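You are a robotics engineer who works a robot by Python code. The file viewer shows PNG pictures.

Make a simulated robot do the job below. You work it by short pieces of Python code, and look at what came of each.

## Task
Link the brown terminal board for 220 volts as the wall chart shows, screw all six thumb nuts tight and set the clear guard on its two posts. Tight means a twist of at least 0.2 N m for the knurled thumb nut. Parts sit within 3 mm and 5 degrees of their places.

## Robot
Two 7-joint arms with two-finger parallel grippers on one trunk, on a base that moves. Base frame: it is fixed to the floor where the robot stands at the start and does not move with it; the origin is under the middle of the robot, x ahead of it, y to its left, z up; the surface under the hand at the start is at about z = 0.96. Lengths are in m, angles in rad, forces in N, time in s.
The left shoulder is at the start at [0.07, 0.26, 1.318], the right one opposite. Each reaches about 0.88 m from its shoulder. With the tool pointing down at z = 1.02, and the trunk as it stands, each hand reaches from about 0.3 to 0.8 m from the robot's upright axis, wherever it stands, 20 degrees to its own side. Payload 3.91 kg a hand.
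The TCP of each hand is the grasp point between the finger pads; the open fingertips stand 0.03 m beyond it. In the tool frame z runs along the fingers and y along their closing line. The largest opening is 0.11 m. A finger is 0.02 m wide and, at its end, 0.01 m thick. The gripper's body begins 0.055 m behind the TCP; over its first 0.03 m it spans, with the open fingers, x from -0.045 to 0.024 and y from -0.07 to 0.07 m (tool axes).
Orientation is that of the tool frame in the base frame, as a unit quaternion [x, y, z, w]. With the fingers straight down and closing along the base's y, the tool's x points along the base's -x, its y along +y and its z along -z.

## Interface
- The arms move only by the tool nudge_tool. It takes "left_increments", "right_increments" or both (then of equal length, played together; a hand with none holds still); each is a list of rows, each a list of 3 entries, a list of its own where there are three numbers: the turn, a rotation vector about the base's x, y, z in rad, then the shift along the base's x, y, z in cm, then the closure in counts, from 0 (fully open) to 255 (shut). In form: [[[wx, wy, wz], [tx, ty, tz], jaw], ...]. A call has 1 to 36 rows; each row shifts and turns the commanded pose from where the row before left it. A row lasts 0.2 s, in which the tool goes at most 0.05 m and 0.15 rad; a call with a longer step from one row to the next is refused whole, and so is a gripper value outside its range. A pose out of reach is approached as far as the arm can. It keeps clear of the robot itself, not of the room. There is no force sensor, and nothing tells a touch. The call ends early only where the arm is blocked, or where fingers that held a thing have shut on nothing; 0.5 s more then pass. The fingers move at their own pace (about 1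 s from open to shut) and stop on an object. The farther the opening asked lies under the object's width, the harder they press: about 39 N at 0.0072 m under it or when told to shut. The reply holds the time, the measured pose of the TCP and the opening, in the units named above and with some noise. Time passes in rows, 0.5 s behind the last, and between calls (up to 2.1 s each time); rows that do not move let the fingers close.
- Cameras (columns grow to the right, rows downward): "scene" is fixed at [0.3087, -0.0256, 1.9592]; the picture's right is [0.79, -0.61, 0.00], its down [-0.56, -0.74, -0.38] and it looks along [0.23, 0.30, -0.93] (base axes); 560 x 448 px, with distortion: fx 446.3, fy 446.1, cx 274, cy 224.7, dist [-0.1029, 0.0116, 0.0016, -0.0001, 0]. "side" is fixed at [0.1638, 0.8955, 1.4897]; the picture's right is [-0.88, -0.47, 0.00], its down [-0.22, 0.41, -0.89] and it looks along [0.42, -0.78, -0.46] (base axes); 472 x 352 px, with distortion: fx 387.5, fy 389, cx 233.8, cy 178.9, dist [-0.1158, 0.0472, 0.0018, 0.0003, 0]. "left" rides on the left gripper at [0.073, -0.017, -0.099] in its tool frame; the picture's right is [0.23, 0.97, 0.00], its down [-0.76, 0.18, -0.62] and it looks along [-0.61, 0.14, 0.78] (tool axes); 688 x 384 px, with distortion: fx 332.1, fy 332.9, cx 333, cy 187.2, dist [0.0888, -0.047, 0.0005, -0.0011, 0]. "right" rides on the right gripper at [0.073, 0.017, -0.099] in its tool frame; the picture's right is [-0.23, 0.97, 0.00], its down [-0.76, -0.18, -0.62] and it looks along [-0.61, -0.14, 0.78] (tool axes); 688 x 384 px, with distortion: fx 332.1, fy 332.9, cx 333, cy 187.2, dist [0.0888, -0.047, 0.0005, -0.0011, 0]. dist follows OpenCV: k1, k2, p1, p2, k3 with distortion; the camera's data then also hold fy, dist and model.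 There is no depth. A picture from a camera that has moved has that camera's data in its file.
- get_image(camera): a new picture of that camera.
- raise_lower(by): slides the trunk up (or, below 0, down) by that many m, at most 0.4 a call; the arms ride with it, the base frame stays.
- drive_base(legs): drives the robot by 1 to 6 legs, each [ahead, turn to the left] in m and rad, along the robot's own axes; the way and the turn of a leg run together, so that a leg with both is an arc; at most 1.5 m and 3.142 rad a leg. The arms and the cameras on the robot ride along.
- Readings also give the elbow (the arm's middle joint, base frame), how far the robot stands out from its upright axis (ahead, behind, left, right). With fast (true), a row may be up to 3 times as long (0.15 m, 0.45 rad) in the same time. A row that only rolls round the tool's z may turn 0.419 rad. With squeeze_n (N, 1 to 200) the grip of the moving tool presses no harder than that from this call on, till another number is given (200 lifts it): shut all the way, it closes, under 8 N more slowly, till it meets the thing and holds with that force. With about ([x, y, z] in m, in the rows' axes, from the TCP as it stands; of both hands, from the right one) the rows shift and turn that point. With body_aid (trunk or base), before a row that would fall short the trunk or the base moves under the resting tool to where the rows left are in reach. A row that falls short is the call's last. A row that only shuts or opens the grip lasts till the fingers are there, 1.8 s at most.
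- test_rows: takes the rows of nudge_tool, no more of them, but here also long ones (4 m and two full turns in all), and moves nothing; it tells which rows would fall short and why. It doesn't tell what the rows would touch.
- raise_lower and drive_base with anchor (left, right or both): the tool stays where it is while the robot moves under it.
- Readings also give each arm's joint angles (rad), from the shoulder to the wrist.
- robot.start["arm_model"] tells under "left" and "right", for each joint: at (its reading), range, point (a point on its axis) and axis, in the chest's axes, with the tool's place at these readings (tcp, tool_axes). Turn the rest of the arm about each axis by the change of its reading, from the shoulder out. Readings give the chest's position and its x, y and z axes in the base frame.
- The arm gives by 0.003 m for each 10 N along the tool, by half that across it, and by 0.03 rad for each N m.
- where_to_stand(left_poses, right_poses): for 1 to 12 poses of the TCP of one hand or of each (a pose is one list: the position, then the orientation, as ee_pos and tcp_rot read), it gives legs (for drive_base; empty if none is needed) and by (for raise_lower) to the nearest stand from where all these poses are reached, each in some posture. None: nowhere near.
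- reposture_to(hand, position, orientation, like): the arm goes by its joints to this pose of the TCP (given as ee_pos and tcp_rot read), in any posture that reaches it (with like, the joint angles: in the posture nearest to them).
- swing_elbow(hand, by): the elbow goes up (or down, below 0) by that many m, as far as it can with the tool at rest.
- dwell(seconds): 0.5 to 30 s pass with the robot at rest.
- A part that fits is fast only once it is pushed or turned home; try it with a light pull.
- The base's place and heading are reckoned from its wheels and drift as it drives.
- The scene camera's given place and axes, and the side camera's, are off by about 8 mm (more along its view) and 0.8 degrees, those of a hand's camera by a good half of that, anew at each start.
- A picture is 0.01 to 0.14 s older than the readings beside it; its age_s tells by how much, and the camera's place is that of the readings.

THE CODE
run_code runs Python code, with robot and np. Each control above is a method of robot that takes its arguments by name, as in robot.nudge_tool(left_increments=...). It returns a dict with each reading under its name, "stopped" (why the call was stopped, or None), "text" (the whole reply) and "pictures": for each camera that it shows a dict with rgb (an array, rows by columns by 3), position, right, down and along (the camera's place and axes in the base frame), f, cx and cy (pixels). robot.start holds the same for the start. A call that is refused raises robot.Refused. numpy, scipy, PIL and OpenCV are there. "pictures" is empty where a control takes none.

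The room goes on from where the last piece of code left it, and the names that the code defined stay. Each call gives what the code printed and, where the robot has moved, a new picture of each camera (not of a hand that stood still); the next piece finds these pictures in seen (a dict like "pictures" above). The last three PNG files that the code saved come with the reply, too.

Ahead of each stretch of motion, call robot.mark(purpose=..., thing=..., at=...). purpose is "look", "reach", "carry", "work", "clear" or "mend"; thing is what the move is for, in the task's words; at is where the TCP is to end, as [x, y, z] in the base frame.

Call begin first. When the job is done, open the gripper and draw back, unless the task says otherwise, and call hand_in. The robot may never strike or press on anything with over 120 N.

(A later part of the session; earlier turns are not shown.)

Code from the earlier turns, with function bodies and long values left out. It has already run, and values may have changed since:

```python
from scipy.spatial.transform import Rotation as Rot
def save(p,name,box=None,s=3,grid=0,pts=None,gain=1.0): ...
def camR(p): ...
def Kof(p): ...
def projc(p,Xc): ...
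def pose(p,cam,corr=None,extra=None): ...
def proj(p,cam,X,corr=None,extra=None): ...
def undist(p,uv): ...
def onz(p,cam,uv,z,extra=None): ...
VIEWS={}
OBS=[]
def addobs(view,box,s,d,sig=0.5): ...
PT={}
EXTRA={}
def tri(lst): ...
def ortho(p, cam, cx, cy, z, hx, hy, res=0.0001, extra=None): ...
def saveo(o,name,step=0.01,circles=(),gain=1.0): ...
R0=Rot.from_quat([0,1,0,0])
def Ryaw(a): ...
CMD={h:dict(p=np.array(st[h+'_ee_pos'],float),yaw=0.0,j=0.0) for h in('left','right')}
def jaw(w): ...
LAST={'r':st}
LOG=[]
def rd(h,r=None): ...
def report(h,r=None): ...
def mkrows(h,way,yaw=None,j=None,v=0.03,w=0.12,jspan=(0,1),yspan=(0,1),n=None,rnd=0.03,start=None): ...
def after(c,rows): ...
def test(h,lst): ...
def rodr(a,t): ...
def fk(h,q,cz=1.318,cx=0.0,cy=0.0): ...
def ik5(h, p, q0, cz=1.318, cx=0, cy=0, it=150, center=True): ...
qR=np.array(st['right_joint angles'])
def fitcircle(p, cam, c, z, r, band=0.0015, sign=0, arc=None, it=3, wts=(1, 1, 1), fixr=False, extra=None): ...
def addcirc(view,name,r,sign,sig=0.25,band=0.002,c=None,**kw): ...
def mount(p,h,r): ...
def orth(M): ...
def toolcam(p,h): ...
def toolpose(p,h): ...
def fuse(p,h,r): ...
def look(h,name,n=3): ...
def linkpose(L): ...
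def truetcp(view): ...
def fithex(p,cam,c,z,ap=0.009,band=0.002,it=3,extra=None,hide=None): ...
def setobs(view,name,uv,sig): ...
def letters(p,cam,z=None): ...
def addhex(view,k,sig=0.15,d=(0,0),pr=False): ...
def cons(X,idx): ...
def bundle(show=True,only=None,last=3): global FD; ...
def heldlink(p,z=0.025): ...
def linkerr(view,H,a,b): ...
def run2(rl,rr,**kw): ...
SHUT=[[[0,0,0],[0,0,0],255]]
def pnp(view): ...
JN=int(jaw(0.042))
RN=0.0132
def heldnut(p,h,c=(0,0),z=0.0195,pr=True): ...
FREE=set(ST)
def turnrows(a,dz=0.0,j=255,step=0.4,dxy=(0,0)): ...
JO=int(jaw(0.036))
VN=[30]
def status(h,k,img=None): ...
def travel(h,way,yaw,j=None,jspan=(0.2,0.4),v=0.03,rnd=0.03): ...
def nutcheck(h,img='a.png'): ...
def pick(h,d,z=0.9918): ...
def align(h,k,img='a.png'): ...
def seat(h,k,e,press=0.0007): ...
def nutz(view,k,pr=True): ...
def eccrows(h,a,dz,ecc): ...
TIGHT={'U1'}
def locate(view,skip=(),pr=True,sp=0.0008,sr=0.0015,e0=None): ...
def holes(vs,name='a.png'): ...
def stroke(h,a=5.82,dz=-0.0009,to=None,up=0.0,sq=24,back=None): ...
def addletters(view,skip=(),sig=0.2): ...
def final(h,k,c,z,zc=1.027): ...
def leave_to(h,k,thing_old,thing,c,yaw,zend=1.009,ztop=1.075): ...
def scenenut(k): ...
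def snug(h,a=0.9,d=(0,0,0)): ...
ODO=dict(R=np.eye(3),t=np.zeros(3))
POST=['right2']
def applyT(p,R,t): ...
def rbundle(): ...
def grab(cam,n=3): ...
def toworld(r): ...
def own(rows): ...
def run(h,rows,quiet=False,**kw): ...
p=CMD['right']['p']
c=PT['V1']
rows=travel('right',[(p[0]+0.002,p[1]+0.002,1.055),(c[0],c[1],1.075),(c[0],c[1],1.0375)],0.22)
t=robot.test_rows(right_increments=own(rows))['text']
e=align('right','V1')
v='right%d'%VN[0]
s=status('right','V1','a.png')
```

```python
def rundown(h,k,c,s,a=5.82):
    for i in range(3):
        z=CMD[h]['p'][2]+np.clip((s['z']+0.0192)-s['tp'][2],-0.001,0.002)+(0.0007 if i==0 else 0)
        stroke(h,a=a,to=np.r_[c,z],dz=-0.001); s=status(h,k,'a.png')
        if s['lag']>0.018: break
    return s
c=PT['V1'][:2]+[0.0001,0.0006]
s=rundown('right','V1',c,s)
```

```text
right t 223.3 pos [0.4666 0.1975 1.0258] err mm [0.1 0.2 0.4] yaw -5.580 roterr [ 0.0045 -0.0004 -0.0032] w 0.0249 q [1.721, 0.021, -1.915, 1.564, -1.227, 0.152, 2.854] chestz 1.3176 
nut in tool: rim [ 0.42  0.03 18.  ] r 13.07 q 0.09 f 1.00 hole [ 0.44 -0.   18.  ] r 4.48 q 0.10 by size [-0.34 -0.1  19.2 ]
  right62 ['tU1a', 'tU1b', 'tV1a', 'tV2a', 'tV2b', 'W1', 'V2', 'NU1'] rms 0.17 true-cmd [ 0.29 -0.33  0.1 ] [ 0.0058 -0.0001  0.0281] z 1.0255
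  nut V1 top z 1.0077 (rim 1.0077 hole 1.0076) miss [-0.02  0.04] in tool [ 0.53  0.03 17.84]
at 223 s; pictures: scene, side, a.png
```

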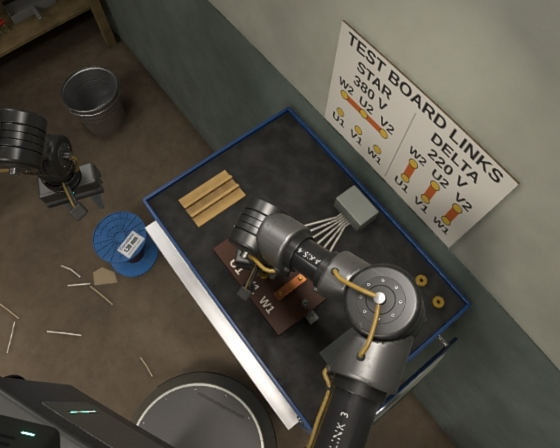

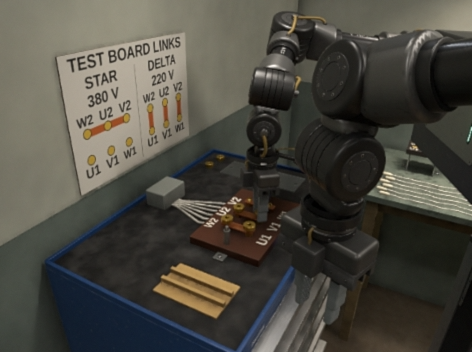

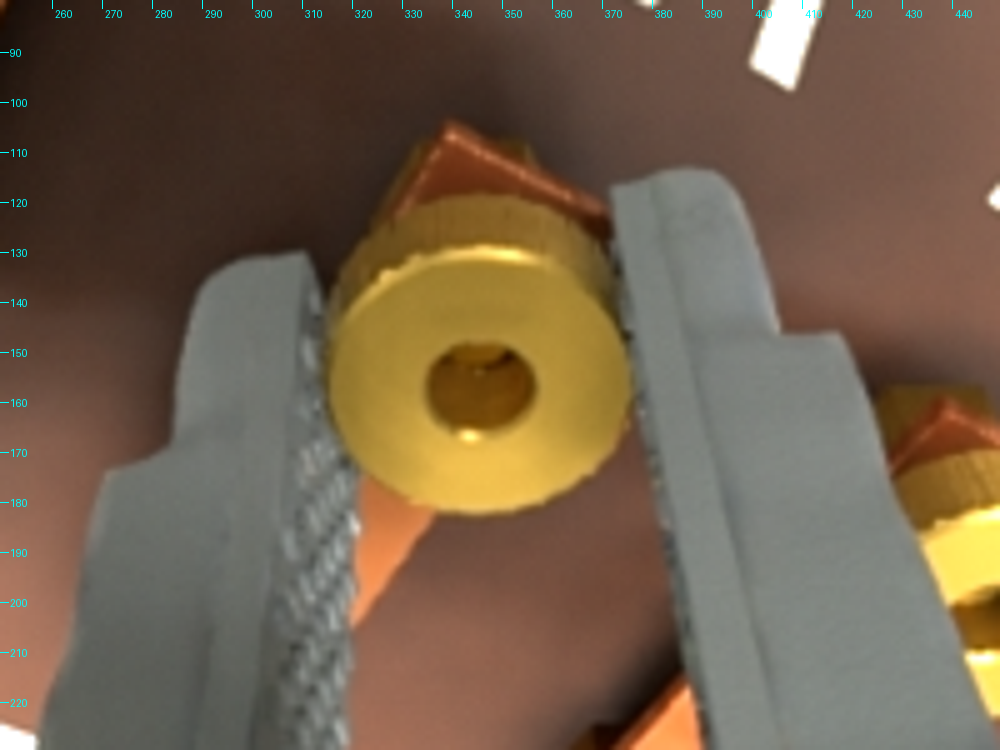

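```python
_status=status
def status(h,k,img=None):
    s=_status(h,k,img); p=VIEWS[s['v']][0]
    s['load']=(Rot.from_matrix(toolpose(p,h)[1])*Ryaw(CMD[h]['yaw']).inv()).as_rotvec()[2]; print('  lag by readings %.4f'%s['load']); return s
def rundown(h,k,c,s,a=5.82,n=3,first=0.0007):
    for i in range(n):
        z=CMD[h]['p'][2]+np.clip((s['z']+0.0192)-s['tp'][2],-0.001,0.002)*0.7+(first if i==0 else 0)
        z0=s['z']; stroke(h,a=a,to=np.r_[c,z],dz=-0.001); s=status(h,k,'a.png')
        if s['load']>0.006 or z0-s['z']<0.0005: break
    return s
s=rundown('right','V1',c,s,n=2,first=0)
```

```text
right t 231.4 pos [0.4659 0.1971 1.0262] err mm [-0.6 -0.2  0.9] yaw -5.580 roterr [ 0.0052 -0.0023 -0.0032] w 0.0252 q [1.7, 0.028, -1.874, 1.562, -1.269, 0.127, 2.843] chestz 1.316 
nut in tool: rim [ 0.73  0.07 18.  ] r 12.95 q 0.12 f 1.00 hole [ 0.72  0.08 18.  ] r 4.42 q 0.07 by size [-0.68 -0.17 20.21]
  right63 ['tU1a', 'tU1b', 'tV1a', 'tV2a', 'tV2b', 'W1', 'V2', 'NU1'] rms 0.17 true-cmd [ 0.22 -0.32 -0.47] [ 0.0052 -0.001   0.0247] z 1.0249
  nut V1 top z 1.0065 (rim 1.0065 hole 1.0065) miss [-0.05  0.08] in tool [ 0.49  0.04 18.38]
  lag by readings -0.0039
right t 239.1 pos [0.4663 0.197  1.0251] err mm [-0.2 -0.3  0.2] yaw -5.580 roterr [ 0.0026 -0.0011 -0.007 ] w 0.0244 q [1.707, 0.024, -1.892, 1.562, -1.251, 0.14, 2.85] chestz 1.3167 
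nut in tool: rim [ 0.42  0.1  18.  ] r 12.97 q 0.11 f 0.99 hole [ 0.42  0.06 18.  ] r 4.46 q 0.10 by size [-0.88 -0.12 20.05]
  right64 ['tU1a', 'tU1b', 'tV1a', 'tV2a', 'tV2b', 'W1', 'V2', 'pR', 'NU1'] rms 0.16 true-cmd [-0.35 -0.79 -0.87] [ 0.0048 -0.0014 -0.001 ] z 1.0241
  nut V1 top z 1.0050 (rim 1.0050 hole 1.0050) miss [-0.02  0.04] in tool [-0.24 -0.02 19.04]
  lag by readings -0.0058
at 239 s; pictures: scene, side, a.png
```

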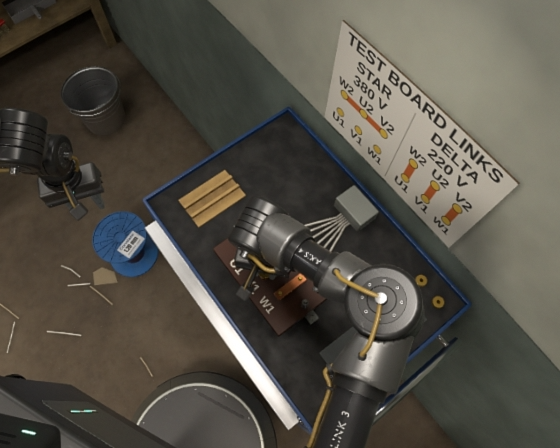

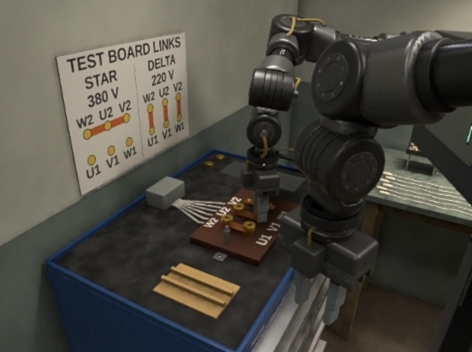

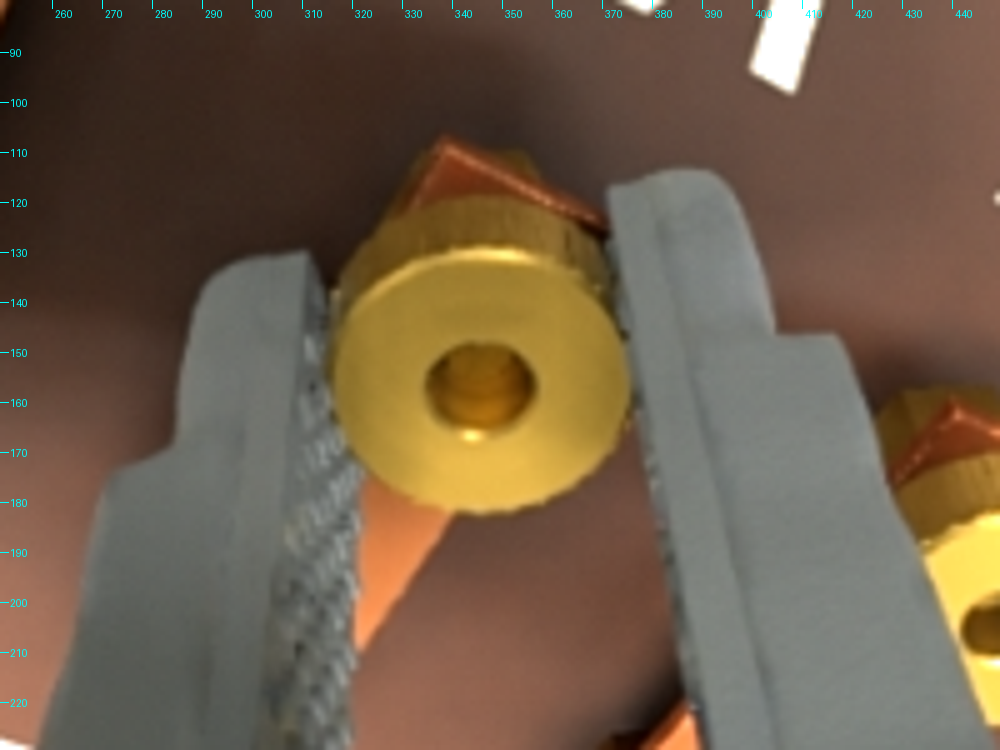

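```python
def final(h,k,c,a=3.0,up=0.0006):
    d=np.r_[np.array(c)-CMD[h]['p'][:2],up]
    run(h,[[[0,0,0],[0,0,0],JO]]+turnrows(a+0.9,d[2],j=JO,step=0.417,dxy=d[:2])+SHUT+turnrows(-(a-0.3),-0.0004,step=0.41)+[[[0,0,-x],[0,0,0],255] for x in(0.2,0.1)],squeeze_n=39)
    s=status(h,k,'a.png')
    for i in range(6):
        if s['load']>0.006: break
        run(h,turnrows(-0.15,step=0.08),squeeze_n=39); s=status(h,k,'a.png')
    return s
s=final('right','V1',c)
```

```text
right t 244.8 pos [0.4652 0.1958 1.0249] err mm [-1.2 -1.5 -0.2] yaw -4.680 roterr [-0.0056  0.0029  0.0108] w 0.0243 q [1.714, 0.017, -1.911, 1.555, -1.237, 0.154, 1.934] chestz 1.3177 
nut in tool: rim [-1.18 -0.02 18.  ] r 12.64 q 0.06 f 1.00 hole [-1.18 -0.02 18.  ] r 4.73 q 0.03 by size [-4.54 -0.58 23.18]
  right65 ['tU2a', 'tU2b', 'tW2a', 'tW2b', 'tV2a', 'V2', 'NU1', 'NU2'] rms 0.19 true-cmd [-0.14 -1.63 -1.49] [-0.0035  0.0032  0.0175] z 1.0236
  nut V1 top z 1.0057 (rim 1.0057 hole 1.0057) miss [-0.15  0.02] in tool [-1.11 -0.   17.89]
  lag by readings 0.0095
at 245 s; pictures: scene, right, side, a.png
```

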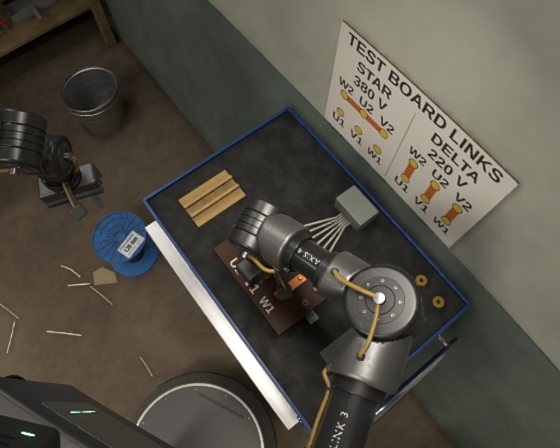

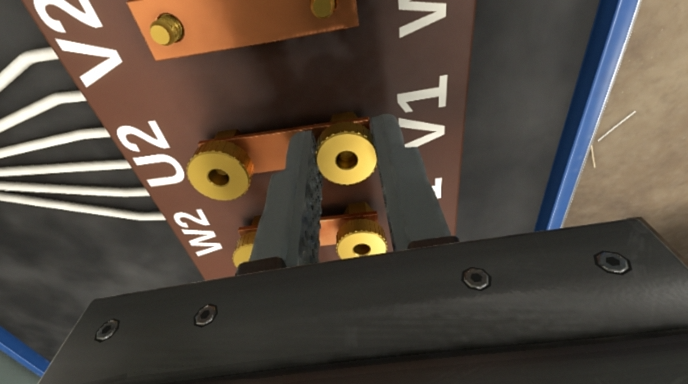

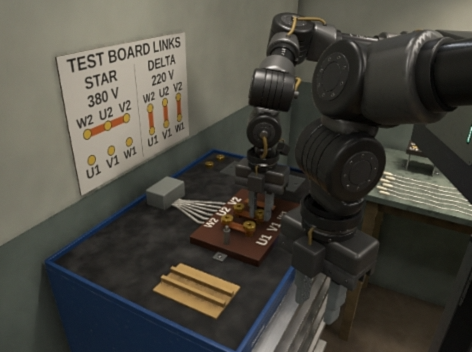

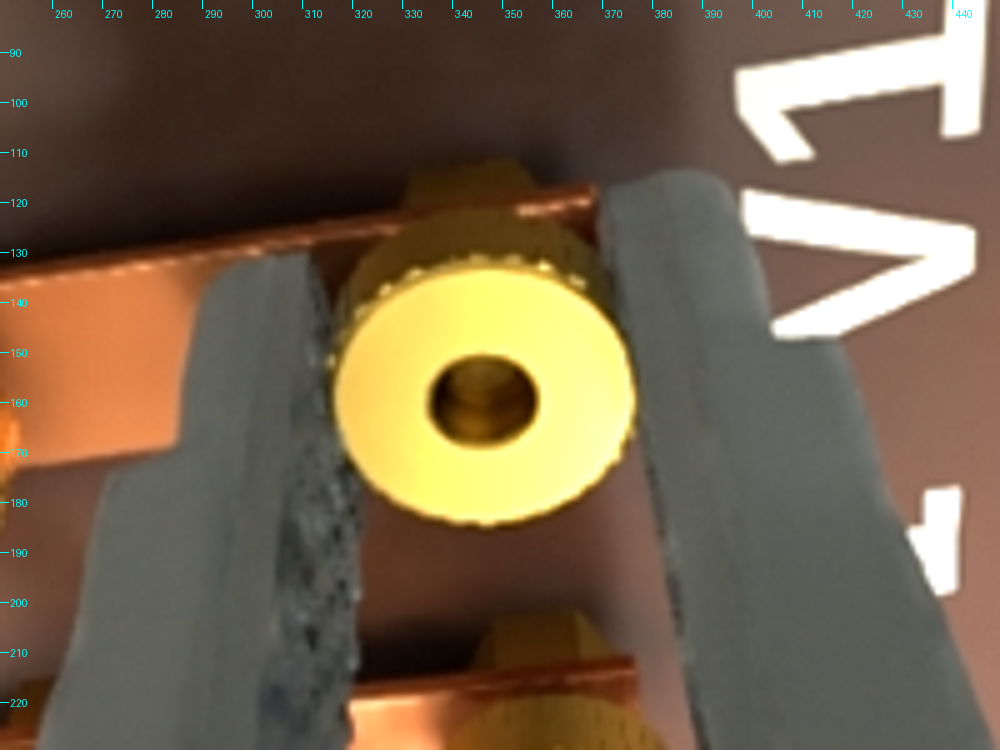

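```python
def twist(h,k,s,n=6):
    for i in range(n):
        if s['load']>0.006 and s['lag']>0.038: break
        run(h,turnrows(-0.15,step=0.08),squeeze_n=39); s=status(h,k,'a.png')
    return s
s=twist('right','V1',s)
```

```text
right t 245.6 pos [0.4652 0.1961 1.0249] err mm [-1.2 -1.2 -0.2] yaw -4.830 roterr [0.0033 0.0055 0.0066] w 0.0247 q [1.742, 0.014, -1.953, 1.574, -1.187, 0.171, 2.112] chestz 1.3161 
nut in tool: rim [-0.68 -0.05 18.  ] r 12.67 q 0.11 f 1.00 hole [-0.76 -0.01 18.  ] r 4.75 q 0.04 by size [-3.87 -0.59 22.94]
  right66 ['tV1a', 'tU2a', 'tU2b', 'tW2a', 'tW2b', 'tV2a', 'tV2b', 'V2', 'NU2'] rms 0.20 true-cmd [-0.2  -1.32 -1.71] [-0.0002  0.004   0.0099] z 1.0234
  nut V1 top z 1.0054 (rim 1.0053 hole 1.0054) miss [-0.05  0.01] in tool [-0.75 -0.04 18.05]
  lag by readings 0.0057
right t 246.3 pos [0.4665 0.1975 1.0244] err mm [-0.   0.2 -0.7] yaw -4.980 roterr [-0.0027  0.0005  0.0033] w 0.0247 q [1.728, 0.014, -1.929, 1.564, -1.216, 0.162, 2.255] chestz 1.3162 
nut in tool: rim [ 0.24  0.05 18.  ] r 12.95 q 0.10 f 1.00 hole [-0.16  0.02 18.  ] r 4.75 q 0.07 by size [-1.22 -0.2  20.29]
  right67 ['tV1a', 'tU2b', 'tW2b', 'tV2a', 'tV2b', 'V2'] rms 0.19 true-cmd [-0.31 -0.53 -1.77] [-0.0016  0.0026  0.0116] z 1.0233
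  nut V1 top z 1.0052 (rim 1.0049 hole 1.0055) miss [-0.26  0.12] in tool [-0.07  0.02 18.18]
  lag by readings 0.0017
right t 247.0 pos [0.4665 0.1972 1.0244] err mm [-0.  -0.1 -0.7] yaw -5.130 roterr [0.0007 0.0028 0.0056] w 0.0242 q [1.714, 0.023, -1.904, 1.562, -1.239, 0.147, 2.391] chestz 1.3162 
nut in tool: rim [ 0.05  0.03 18.  ] r 12.89 q 0.10 f 1.00 hole [-0.41  0.02 18.  ] r 4.73 q 0.07 by size [-1.74 -0.27 20.79]
  right68 ['tU1a', 'tU1b', 'tV1a', 'tU2b', 'tV2a', 'tV2b', 'W1', 'V2'] rms 0.19 true-cmd [-0.3  -1.05 -1.33] [0.0028 0.0014 0.0186] z 1.0238
  nut V1 top z 1.0054 (rim 1.0050 hole 1.0057) miss [-0.03  0.02] in tool [-0.46 -0.02 18.43]
  lag by readings 0.0059
right t 247.7 pos [0.4667 0.1974 1.0244] err mm [ 0.2  0.1 -0.7] yaw -5.280 roterr [0.0007 0.0073 0.0146] w 0.0246 q [1.707, 0.024, -1.895, 1.557, -1.248, 0.147, 2.525] chestz 1.3163 
nut in tool: rim [ 0.12  0.1  18.  ] r 12.96 q 0.12 f 1.00 hole [-0.33  0.08 18.  ] r 4.73 q 0.15 by size [-1.28 -0.14 20.19]
  right69 ['tU1a', 'tU1b', 'tV1a', 'tU2b', 'tV2a', 'tV2b', 'W1', 'V2'] rms 0.17 true-cmd [-0.32 -1.   -1.39] [0.0022 0.0049 0.0244] z 1.0237
  nut V1 top z 1.0049 (rim 1.0048 hole 1.0050) miss [-0.06  0.05] in tool [-0.49 -0.   18.82]
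  lag by readings 0.0141
right t 248.5 pos [0.467  0.1973 1.0242] err mm [ 0.5 -0.  -0.9] yaw -5.430 roterr [-0.0026  0.0011  0.0081] w 0.0248 q [1.714, 0.019, -1.908, 1.553, -1.239, 0.154, 2.686] chestz 1.3164 
nut in tool: rim [ 1.19  0.05 18.  ] r 13.00 q 0.14 f 0.99 hole [ 1.04  0.16 18.  ] r 4.40 q 0.06 by size [ 0.05 -0.14 19.82]
  right70 ['tU1a', 'tU1b', 'tV1a', 'tU2b', 'tV2a', 'tV2b', 'W1', 'V2'] rms 0.17 true-cmd [ 0.22 -0.14 -1.3 ] [-0.0002  0.0035  0.0084] z 1.0238
  nut V1 top z 1.0048 (rim 1.0047 hole 1.0049) miss [-0.07  0.09] in tool [ 0.49  0.   19.01]
  lag by readings 0.0070
right t 249.3 pos [0.4658 0.1978 1.0243] err mm [-0.7  0.5 -0.8] yaw -5.580 roterr [-0.0032  0.0032  0.0038] w 0.0243 q [1.7, 0.024, -1.881, 1.553, -1.265, 0.138, 2.834] chestz 1.3164 
nut in tool: rim [ 0.76  0.07 18.  ] r 12.99 q 0.14 f 1.00 hole [ 0.75  0.16 18.  ] r 4.43 q 0.07 by size [-0.43 -0.13 19.88]
  right71 ['tU1a', 'tU1b', 'tV1a', 'tV2a', 'tV2b', 'W1', 'V2', 'NU1'] rms 0.17 true-cmd [-0.06 -0.56 -1.34] [0.0028 0.0034 0.0142] z 1.0238
  nut V1 top z 1.0046 (rim 1.0046 hole 1.0046) miss [-0.04  0.07] in tool [ 0.03 -0.01 19.14]
  lag by readings 0.0022
at 249 s; pictures: scene, right, side, a.png
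```

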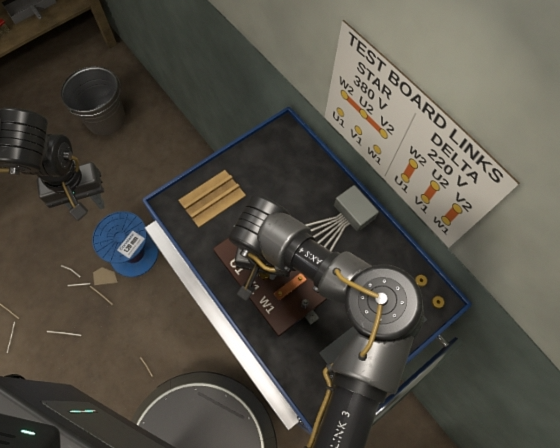

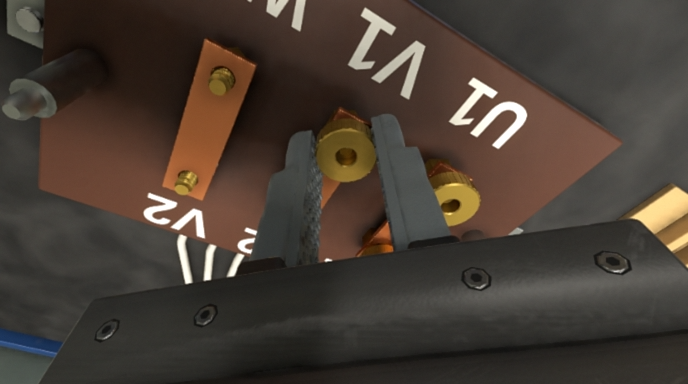

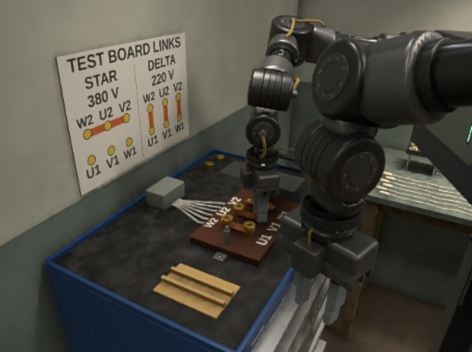

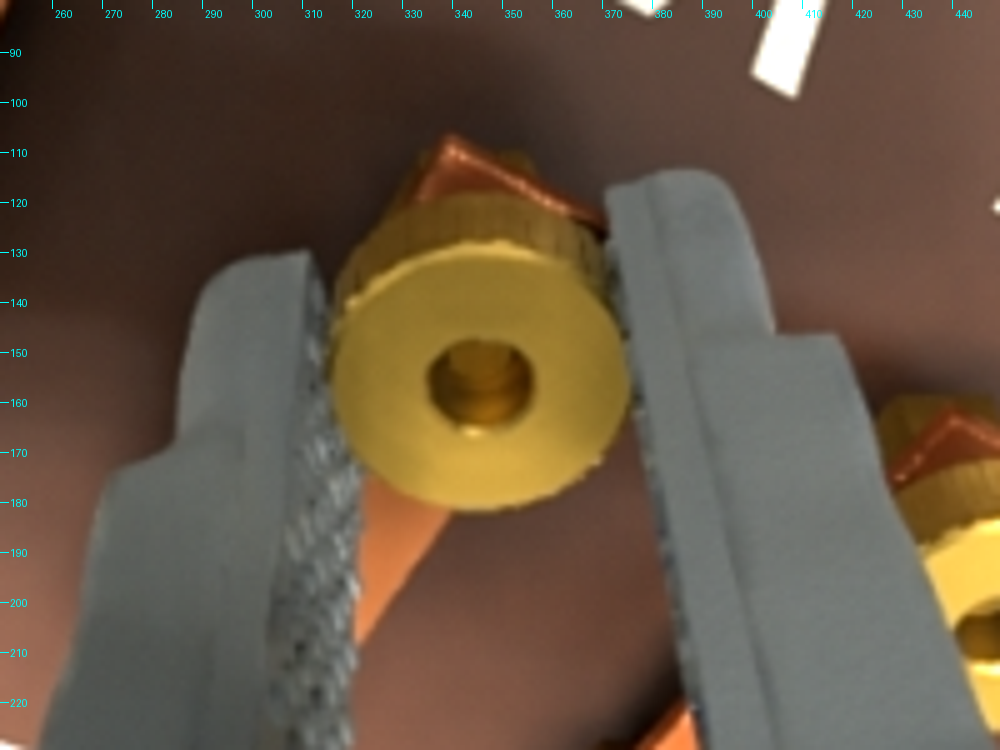

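```python
for v in['left20','left23','left31','left33','left34','left35','left36','left37','left45','left46','left57','right61','right62','right63','right64','right69']:
    p,h=VIEWS[v]; print(v,p['age_s'],'extra yaw %.4f'%EXTRA[v][2],'yaw by readings %.4f'%(Rot.from_matrix(p['raw'][1])*R0.inv()).as_rotvec()[2])
for (h,c0,r0),(h1,c1,r1) in zip(LOG,LOG[1:]):
    if c0['j']==255 and c1['j']==JO and abs(c0['yaw']-c1['yaw'])<1e-6:
        print(h,r0['t'],'springback',(Rot.from_quat(r0[h+'_tcp_rot'])*Rot.from_quat(r1[h+'_tcp_rot']).inv()).as_rotvec()[2],r0[h+'_joint angles'][6],r1[h+'_joint angles'][6])
```

```text
left20 0.117 extra yaw 0.0070 yaw by readings 0.4381
left23 0.095 extra yaw -0.0010 yaw by readings 0.4342
left31 0.124 extra yaw -0.0019 yaw by readings 0.4363
left33 0.119 extra yaw 0.0111 yaw by readings 0.4310
left34 0.11 extra yaw -0.0016 yaw by readings 0.4358
left35 0.117 extra yaw 0.0089 yaw by readings 0.4357
left36 0.119 extra yaw 0.0151 yaw by readings 0.3515
left37 0.12 extra yaw -0.0008 yaw by readings 0.3435
left45 0.121 extra yaw 0.0080 yaw by readings 0.5970
left46 0.122 extra yaw -0.0002 yaw by readings 0.5850
left57 0.117 extra yaw 0.0161 yaw by readings 0.7905
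right61 0.1 extra yaw 0.0096 yaw by readings 0.6985
right62 0.127 extra yaw 0.0315 yaw by readings 0.6998
right63 0.122 extra yaw 0.0287 yaw by readings 0.6989
right64 0.117 extra yaw 0.0047 yaw by readings 0.6981
right69 0.113 extra yaw 0.0104 yaw by readings 1.0169
left 62.1 springback 0.004339083432618328 -2.885 -2.892
left 97.4 springback 0.009856100993745192 -2.967 -2.976
left 144.6 springback 0.010729354187545578 -2.857 -2.868
left 198.9 springback 0.02153916722560355 -2.552 -2.765
at 249 s; pictures: none, as the robot has not moved
```

```python
S=grab('scene',4); S2=grab('side',4)
save(S,'a.png',(400,150,540,330),7,grid=10,gain=1.2)
save(S2,'b.png',(40,20,240,210),6,grid=10,gain=1.2)
def armpts(h,q):
    r=LAST['r']; C=np.array(r['chest axes']).T; tp,R,P,Ax=fk(h,q,0.0)
    W=lambda X:(X@C.T+r['chest position'])@ODO['R'].T+ODO['t']
    return W(tp),W(P),Ax@C.T@ODO['R'].T
tp,P,Ax=armpts('right',LAST['r']['right_joint angles']); print(tp,P[3:],Ax[3:])
saveo(ortho(S,'scene',0.48,0.17,P[5][2],0.13,0.16,0.0003),'c.png',step=0.02,circles=[(P[5][0],P[5][1],0.05),(P[5][0],P[5][1],0.002)],gain=1.8)
q,e,m,el=ik5('right',Rot.from_rotvec([0,0,-0.44]).apply([0.742,-0.027,0.992]),qR,1.318); tp,P,Ax=armpts('right',q); print(tp,P[3:],Ax[3:])
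```

```text
[0.4664 0.1986 1.0243] [[ 0.5066 -0.0249  1.3561]
 [ 0.4576  0.1946  1.2911]
 [ 0.4671  0.1988  1.2143]
 [ 0.4669  0.1987  1.1593]] [[-0.2344  0.227   0.9453]
 [ 0.9133  0.3846  0.134 ]
 [-0.3883  0.9215  0.0009]
 [-0.0037 -0.0005 -1.    ]]
[ 0.742  -0.0252  0.9906] [[ 0.5506 -0.1565  1.3292]
 [ 0.7155 -0.0095  1.2517]
 [ 0.7421 -0.0251  1.1806]
 [ 0.7421 -0.0251  1.1256]] [[-0.0968  0.5468  0.8316]
 [ 0.7905 -0.4656  0.398 ]
 [ 0.5076  0.8616 -0.0004]
 [ 0.     -0.0003 -1.    ]]
at 249 s; pictures: a.png, b.png, c.png
```

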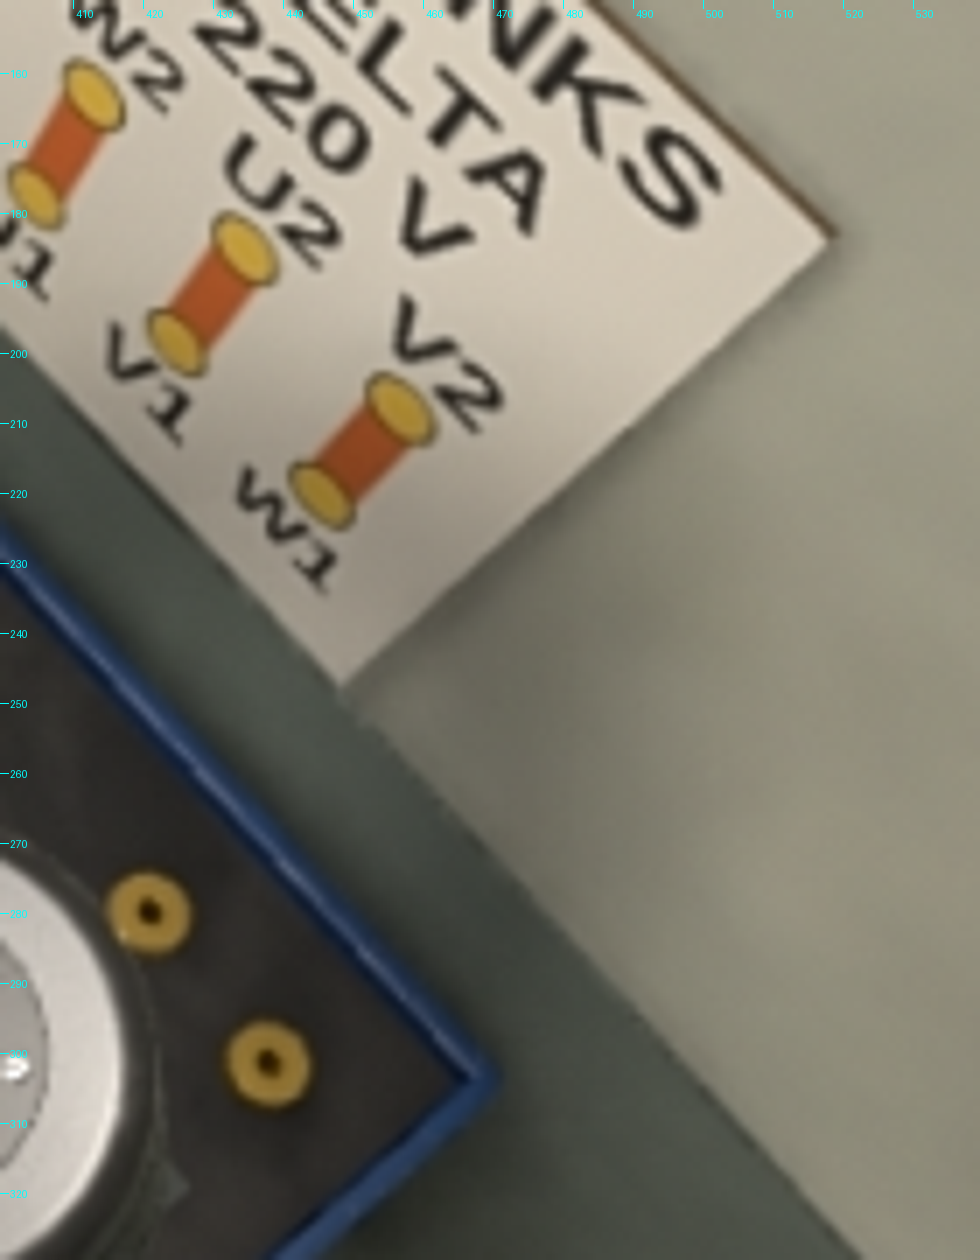

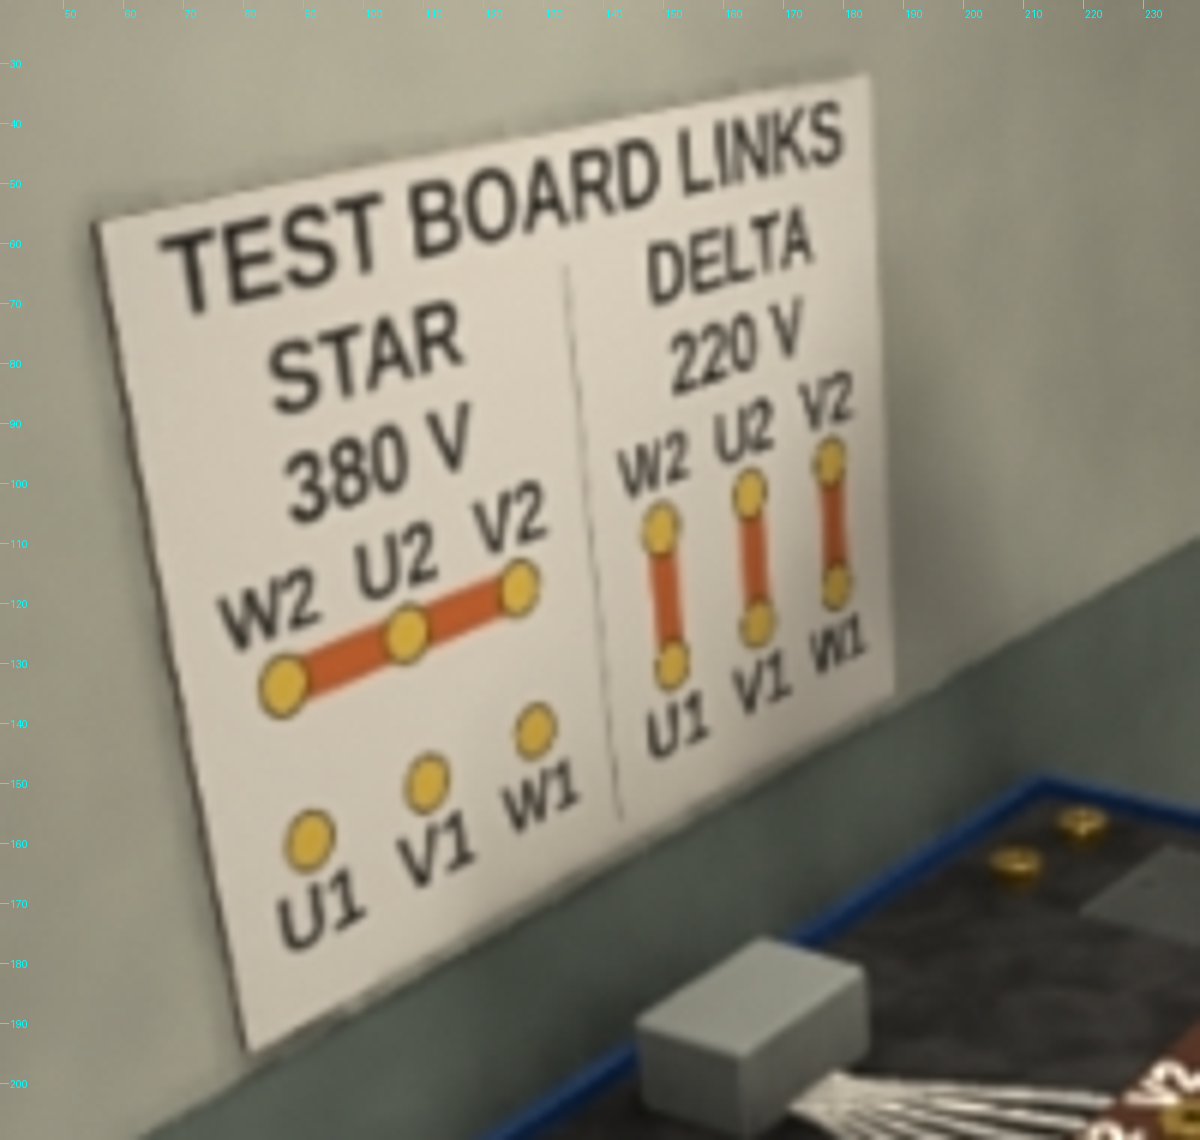

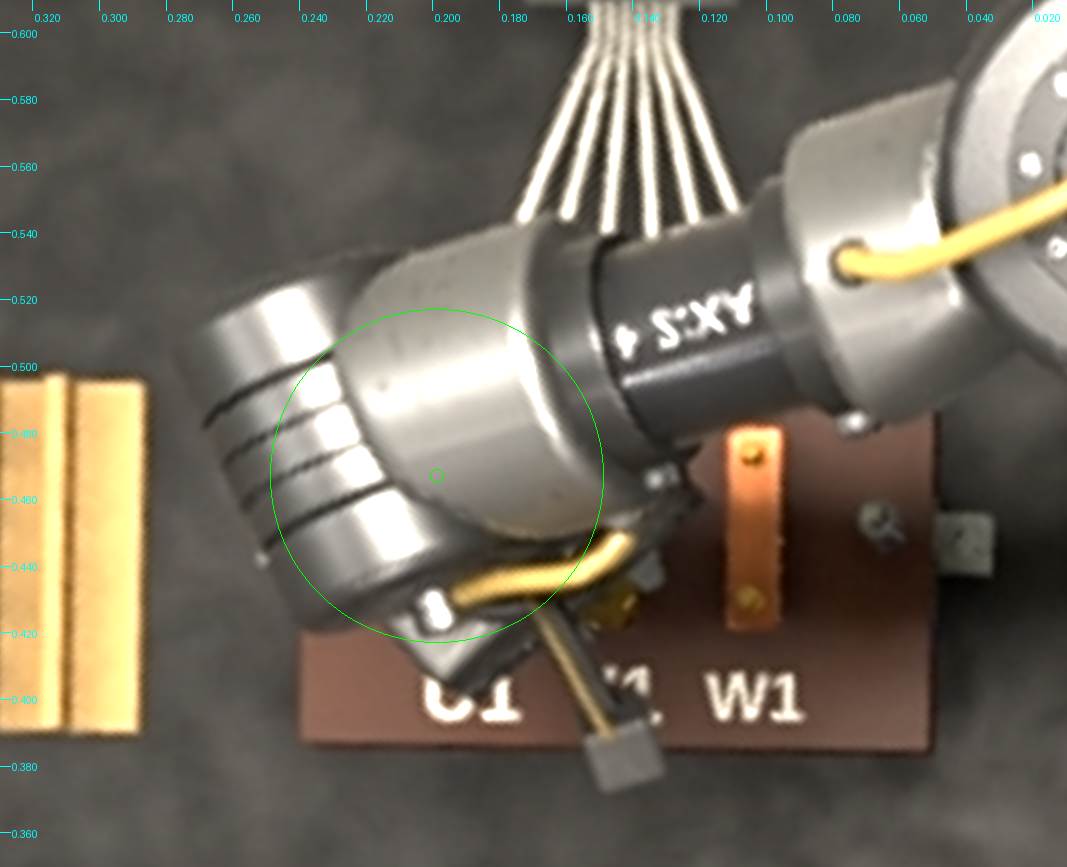

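```python
f1=lambda X,Y:(400+X/7-.5,150+Y/7-.5); f2=lambda X,Y:(40+X/6-.5,20+Y/6-.5)
for a,b in[((831,243),(870,72)),((342,686),(895,694)),((401,409),(829,461)),((322,494),(835,586)),((245,249),(749,493)),((177,342),(757,622)),((487,1078),(1042,776))]:
    print(tri([(S,'scene',f1(*a)),(S2,'side',f2(*b))]))
tp,P,Ax=armpts('left',LAST['r']['left_joint angles']); print(tp,P[5],Ax[5])
def cyl(c,a,r,hw):
    u=np.cross(a,[0,0,1]); u/=np.linalg.norm(u); w=np.cross(a,u); th=np.linspace(0,2*np.pi,60)
    return np.concatenate([c+s*hw*a+r*(np.outer(np.cos(th),u)+np.outer(np.sin(th),w)) for s in(-1,1)])
save(S2,'a.png',(270,90,410,310),5.5,grid=10,gain=2.5,pts=proj(S2,'side',cyl(P[5],Ax[5],0.04,0.035)))
tp,P,Ax=armpts('right',LAST['r']['right_joint angles'])
save(S2,'b.png',(220,40,330,230),6,grid=10,gain=2.5,pts=proj(S2,'side',cyl(P[5],Ax[5],0.04,0.035)))
```

```text
[ 0.8029 -0.017   1.3596]
[ 0.8039 -0.0183  1.057 ]
[0.804  0.0269 1.1887]
[0.8045 0.0267 1.1272]
[0.8044 0.0881 1.189 ]
[0.8048 0.0878 1.128 ]
[ 0.793  -0.1432  0.9675]
[0.2446 0.5145 1.129 ] [0.2451 0.5149 1.319 ] [-0.744   0.6682  0.001 ]
at 249 s; pictures: a.png, b.png
```

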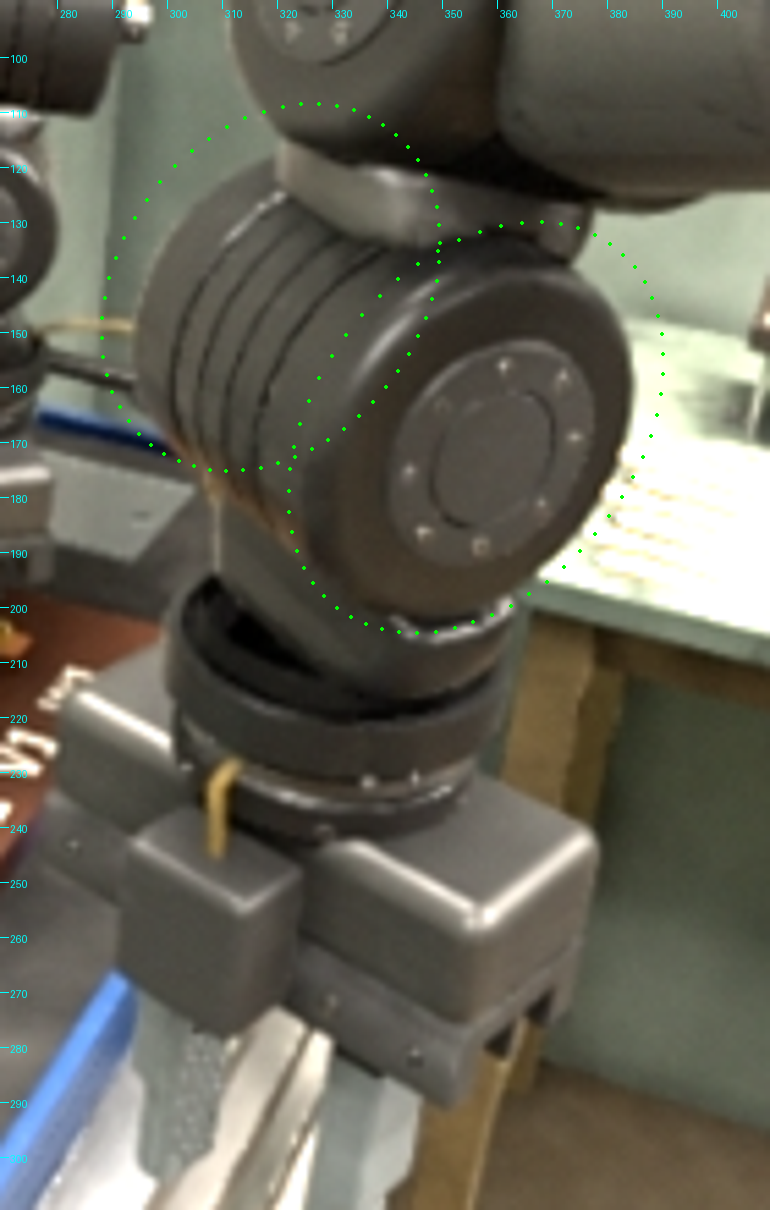

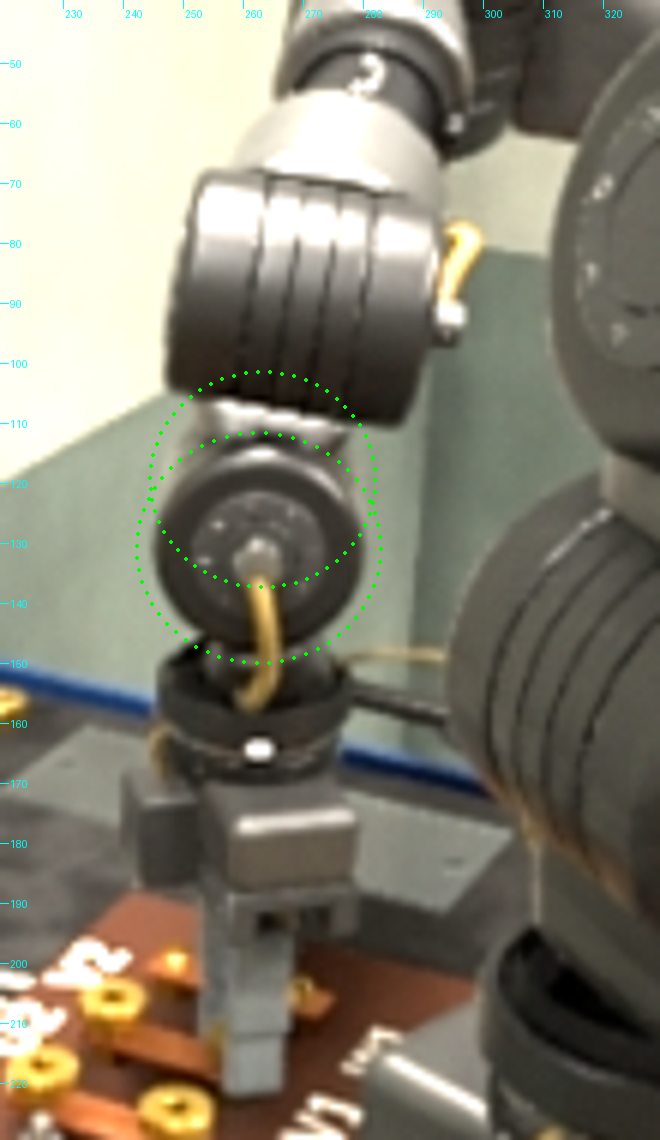

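```python
def leave_far(k,old,new,c,yaw):
    h='right'; p=CMD[h]['p']; FREE.discard(k); TIGHT.add(k)
    rows=mkrows(h,[(p[0],p[1],1.078),(c[0]-0.006,c[1],1.06),(c[0]-0.002,c[1],1.013)],yaw=yaw,j=JN,jspan=(0.2,0.4),yspan=(0.25,0.78),w=0.13,start=dict(CMD[h],j=JO))
    robot.mark(purpose='clear',thing=old,at=[float(p[0]),float(p[1]),1.06])
    run(h,[[[0,0,0],[0,0,0],JO]]); status(h,k)
    t=robot.test_rows(right_increments=own(rows))['text']; assert 'fall short' not in t,t
    robot.mark(purpose='reach',thing=new,at=[float(c[0]),float(c[1]),0.992])
    run(h,rows)
leave_far('V1','fourth thumb nut','fifth thumb nut',PT['nE'],-6.16)
d=nutcheck('right')
```

```text
right t 250.0 pos [0.4679 0.1968 1.0253] err mm [ 1.4 -0.6  0.2] yaw -5.580 roterr [-0.005   0.0025 -0.0007] w 0.0362 q [1.7, 0.024, -1.881, 1.55, -1.267, 0.138, 2.834] chestz 1.3164 
nut in tool: rim [ 1.06  1.63 18.  ] r 13.03 q 0.17 f 1.00 hole [ 1.11  1.76 18.  ] r 4.48 q 0.07 by size [ 0.11  1.49 19.51]
  right72 ['tU1a', 'tU1b', 'tV1a', 'tV2b', 'tV2a', 'W1', 'V2', 'pR'] rms 0.17 true-cmd [ 1.27 -1.56 -1.42] [ 0.0007  0.0011 -0.0022] z 1.0237
  nut V1 top z 1.0046 (rim 1.0047 hole 1.0046) miss [-0.  0.] in tool [ 0.42  1.6  19.07]
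  lag by readings -0.0020
right t 254.1 pos [ 0.7421 -0.0339  1.0115] err mm [ 1.7 -1.6 -1.5] yaw -6.160 roterr [-0.      0.0021 -0.0017] w 0.0434 q [1.696, 0.408, -2.18, 0.955, -1.164, 0.412, 2.484] chestz 1.3164 
right73 cam tcp err [ 1.2 -2.  -2.4] [-0.0001  0.0036 -0.0016]
nut in tool: rim [-1.55  2.07 39.93] r 13.20 q 0.07 f 1.00 hole [-1.64  2.08 39.93] r 4.41 q 0.04 by size [-1.57  2.07 39.97]
shift needed mm [ 1.38  1.86 -0.  ]
at 254 s; pictures: scene, right, side, a.png
```

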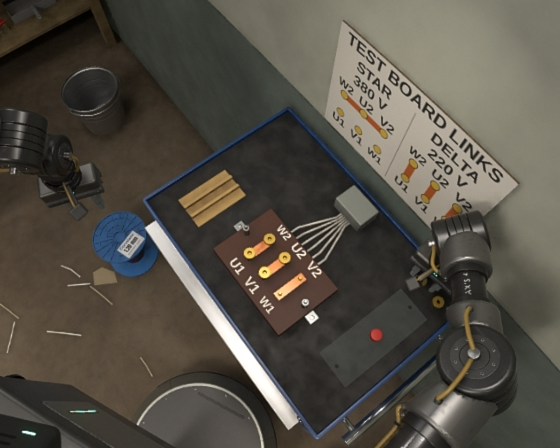

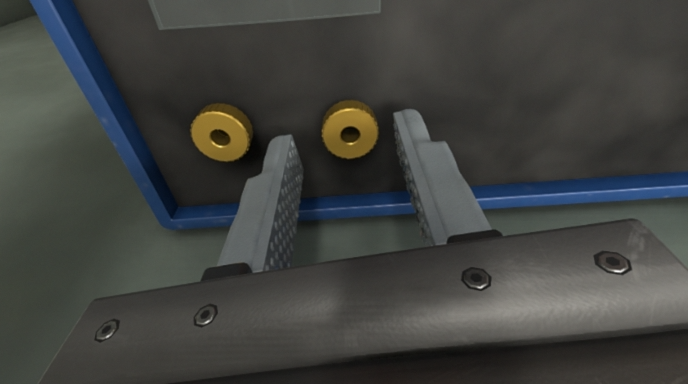

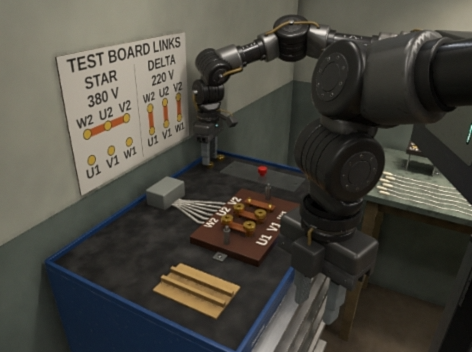

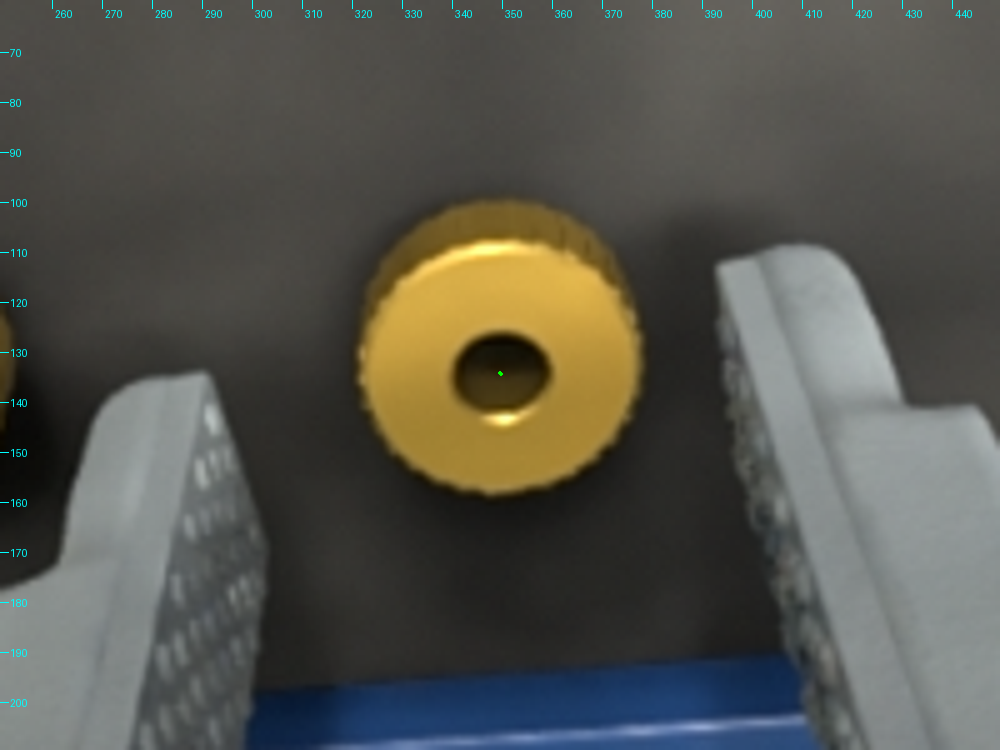

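```python
CMD['right']['p']=CMD['right']['p']+[0.001,-0.0014,-0.0014]
pick('right',np.array([0.0012,0.0022,0]),z=0.9918)
def carry_far(k,thing,yaw):
    h='right'; p=CMD[h]['p']; c=PT[k]
    r1=[[[0,0,0],[0,0,0.6],255],[[0,0,0],[-0.3,0,1.2],255],[[0,0,0.03],[-0.8,0.2,1.2],255],[[0,0,0.08],[-1.0,0.5,1.0],255]]
    c1=after(CMD[h],r1); d=yaw-c1['yaw']; n=int(np.ceil(d/0.148))+1
    pts=np.array([c1['p'],(c[0]+0.06,c[1]-0.04,1.068),(c[0]+0.012,c[1]-0.008,1.068),(c[0],c[1],1.056),(c[0],c[1],1.037)])
    L=np.r_[0,np.cumsum(np.linalg.norm(np.diff(pts,axis=0),axis=1))]; w=np.ones(n); w[-3:]=[0.8,0.55,0.3]; u=np.r_[0,np.cumsum(w)]/w.sum()
    P=np.array([np.interp(u*L[-1],L,pts[:,i]) for i in range(3)]).T; wy=np.ones(n); wy[-2:]=[0.7,0.3]
    rows=r1+[[[0,0,float(a)],[float(x) for x in q*100],255] for a,q in zip(wy/wy.sum()*d,np.diff(P,axis=0))]
    cc=CMD[h]; mx=0
    for r_ in rows:
        cc=after(cc,[r_]); mx=max(mx,(cc['p']+Ryaw(cc['yaw']).apply([[0.024,0.07,0],[0.024,-0.07,0],[-0.024,0.07,0],[-0.024,-0.07,0],[-0.045,0.02,0],[-0.045,-0.02,0],[0.11,0.04,0],[0.11,0,0]]))[:,0].max())
    print(len(rows),'rows; farthest x',mx); assert mx<0.793
    t=robot.test_rows(right_increments=own(rows))['text']; assert 'fall short' not in t,t
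    robot.mark(purpose='carry',thing=thing,at=[float(c[0]),float(c[1]),1.028]); run(h,rows)
carry_far('V2','fifth thumb nut onto stud V2',-1.7)
e=align('right','V2')
```

```text
right t 256.5 pos [ 0.7417 -0.0314  0.991 ] err mm [-0.9  0.1 -0.8] yaw -6.160 roterr [-0.      0.0021  0.0003] w 0.0245 q [1.639, 0.396, -2.133, 0.899, -1.176, 0.377, 2.449] chestz 1.3178 
35 rows; farthest x 0.7897071306858617
right t 264.0 pos [0.5225 0.1384 1.0368] err mm [ 0.8 -1.5 -0.2] yaw -1.700 roterr [-0.0012  0.0016 -0.0002] w 0.0245 q [1.915, 0.11, -2.236, 1.66, -0.923, 0.291, -1.042] chestz 1.3178 
right74 cam tcp err [ 1.4 -1.3  0. ] [-0.0019  0.0024 -0.003 ]
nut in tool: rim [-0.32 -0.11 19.5 ] r 13.13 q 0.14 f 1.00 hole [-0.8  -0.04 19.5 ] r 4.74 q 0.10 by size [-0.7  -0.18 20.1 ]
  right74 ['tV2a', 'tV2b', 'W1', 'pR'] rms 0.12 true-cmd [ 1.01  0.47 -0.76] [-0.0017  0.0017 -0.0026] z 1.0362
  nut bottom - stud top [ 0.8  -0.12  4.44]
at 264 s; pictures: scene, right, side, a.png
```

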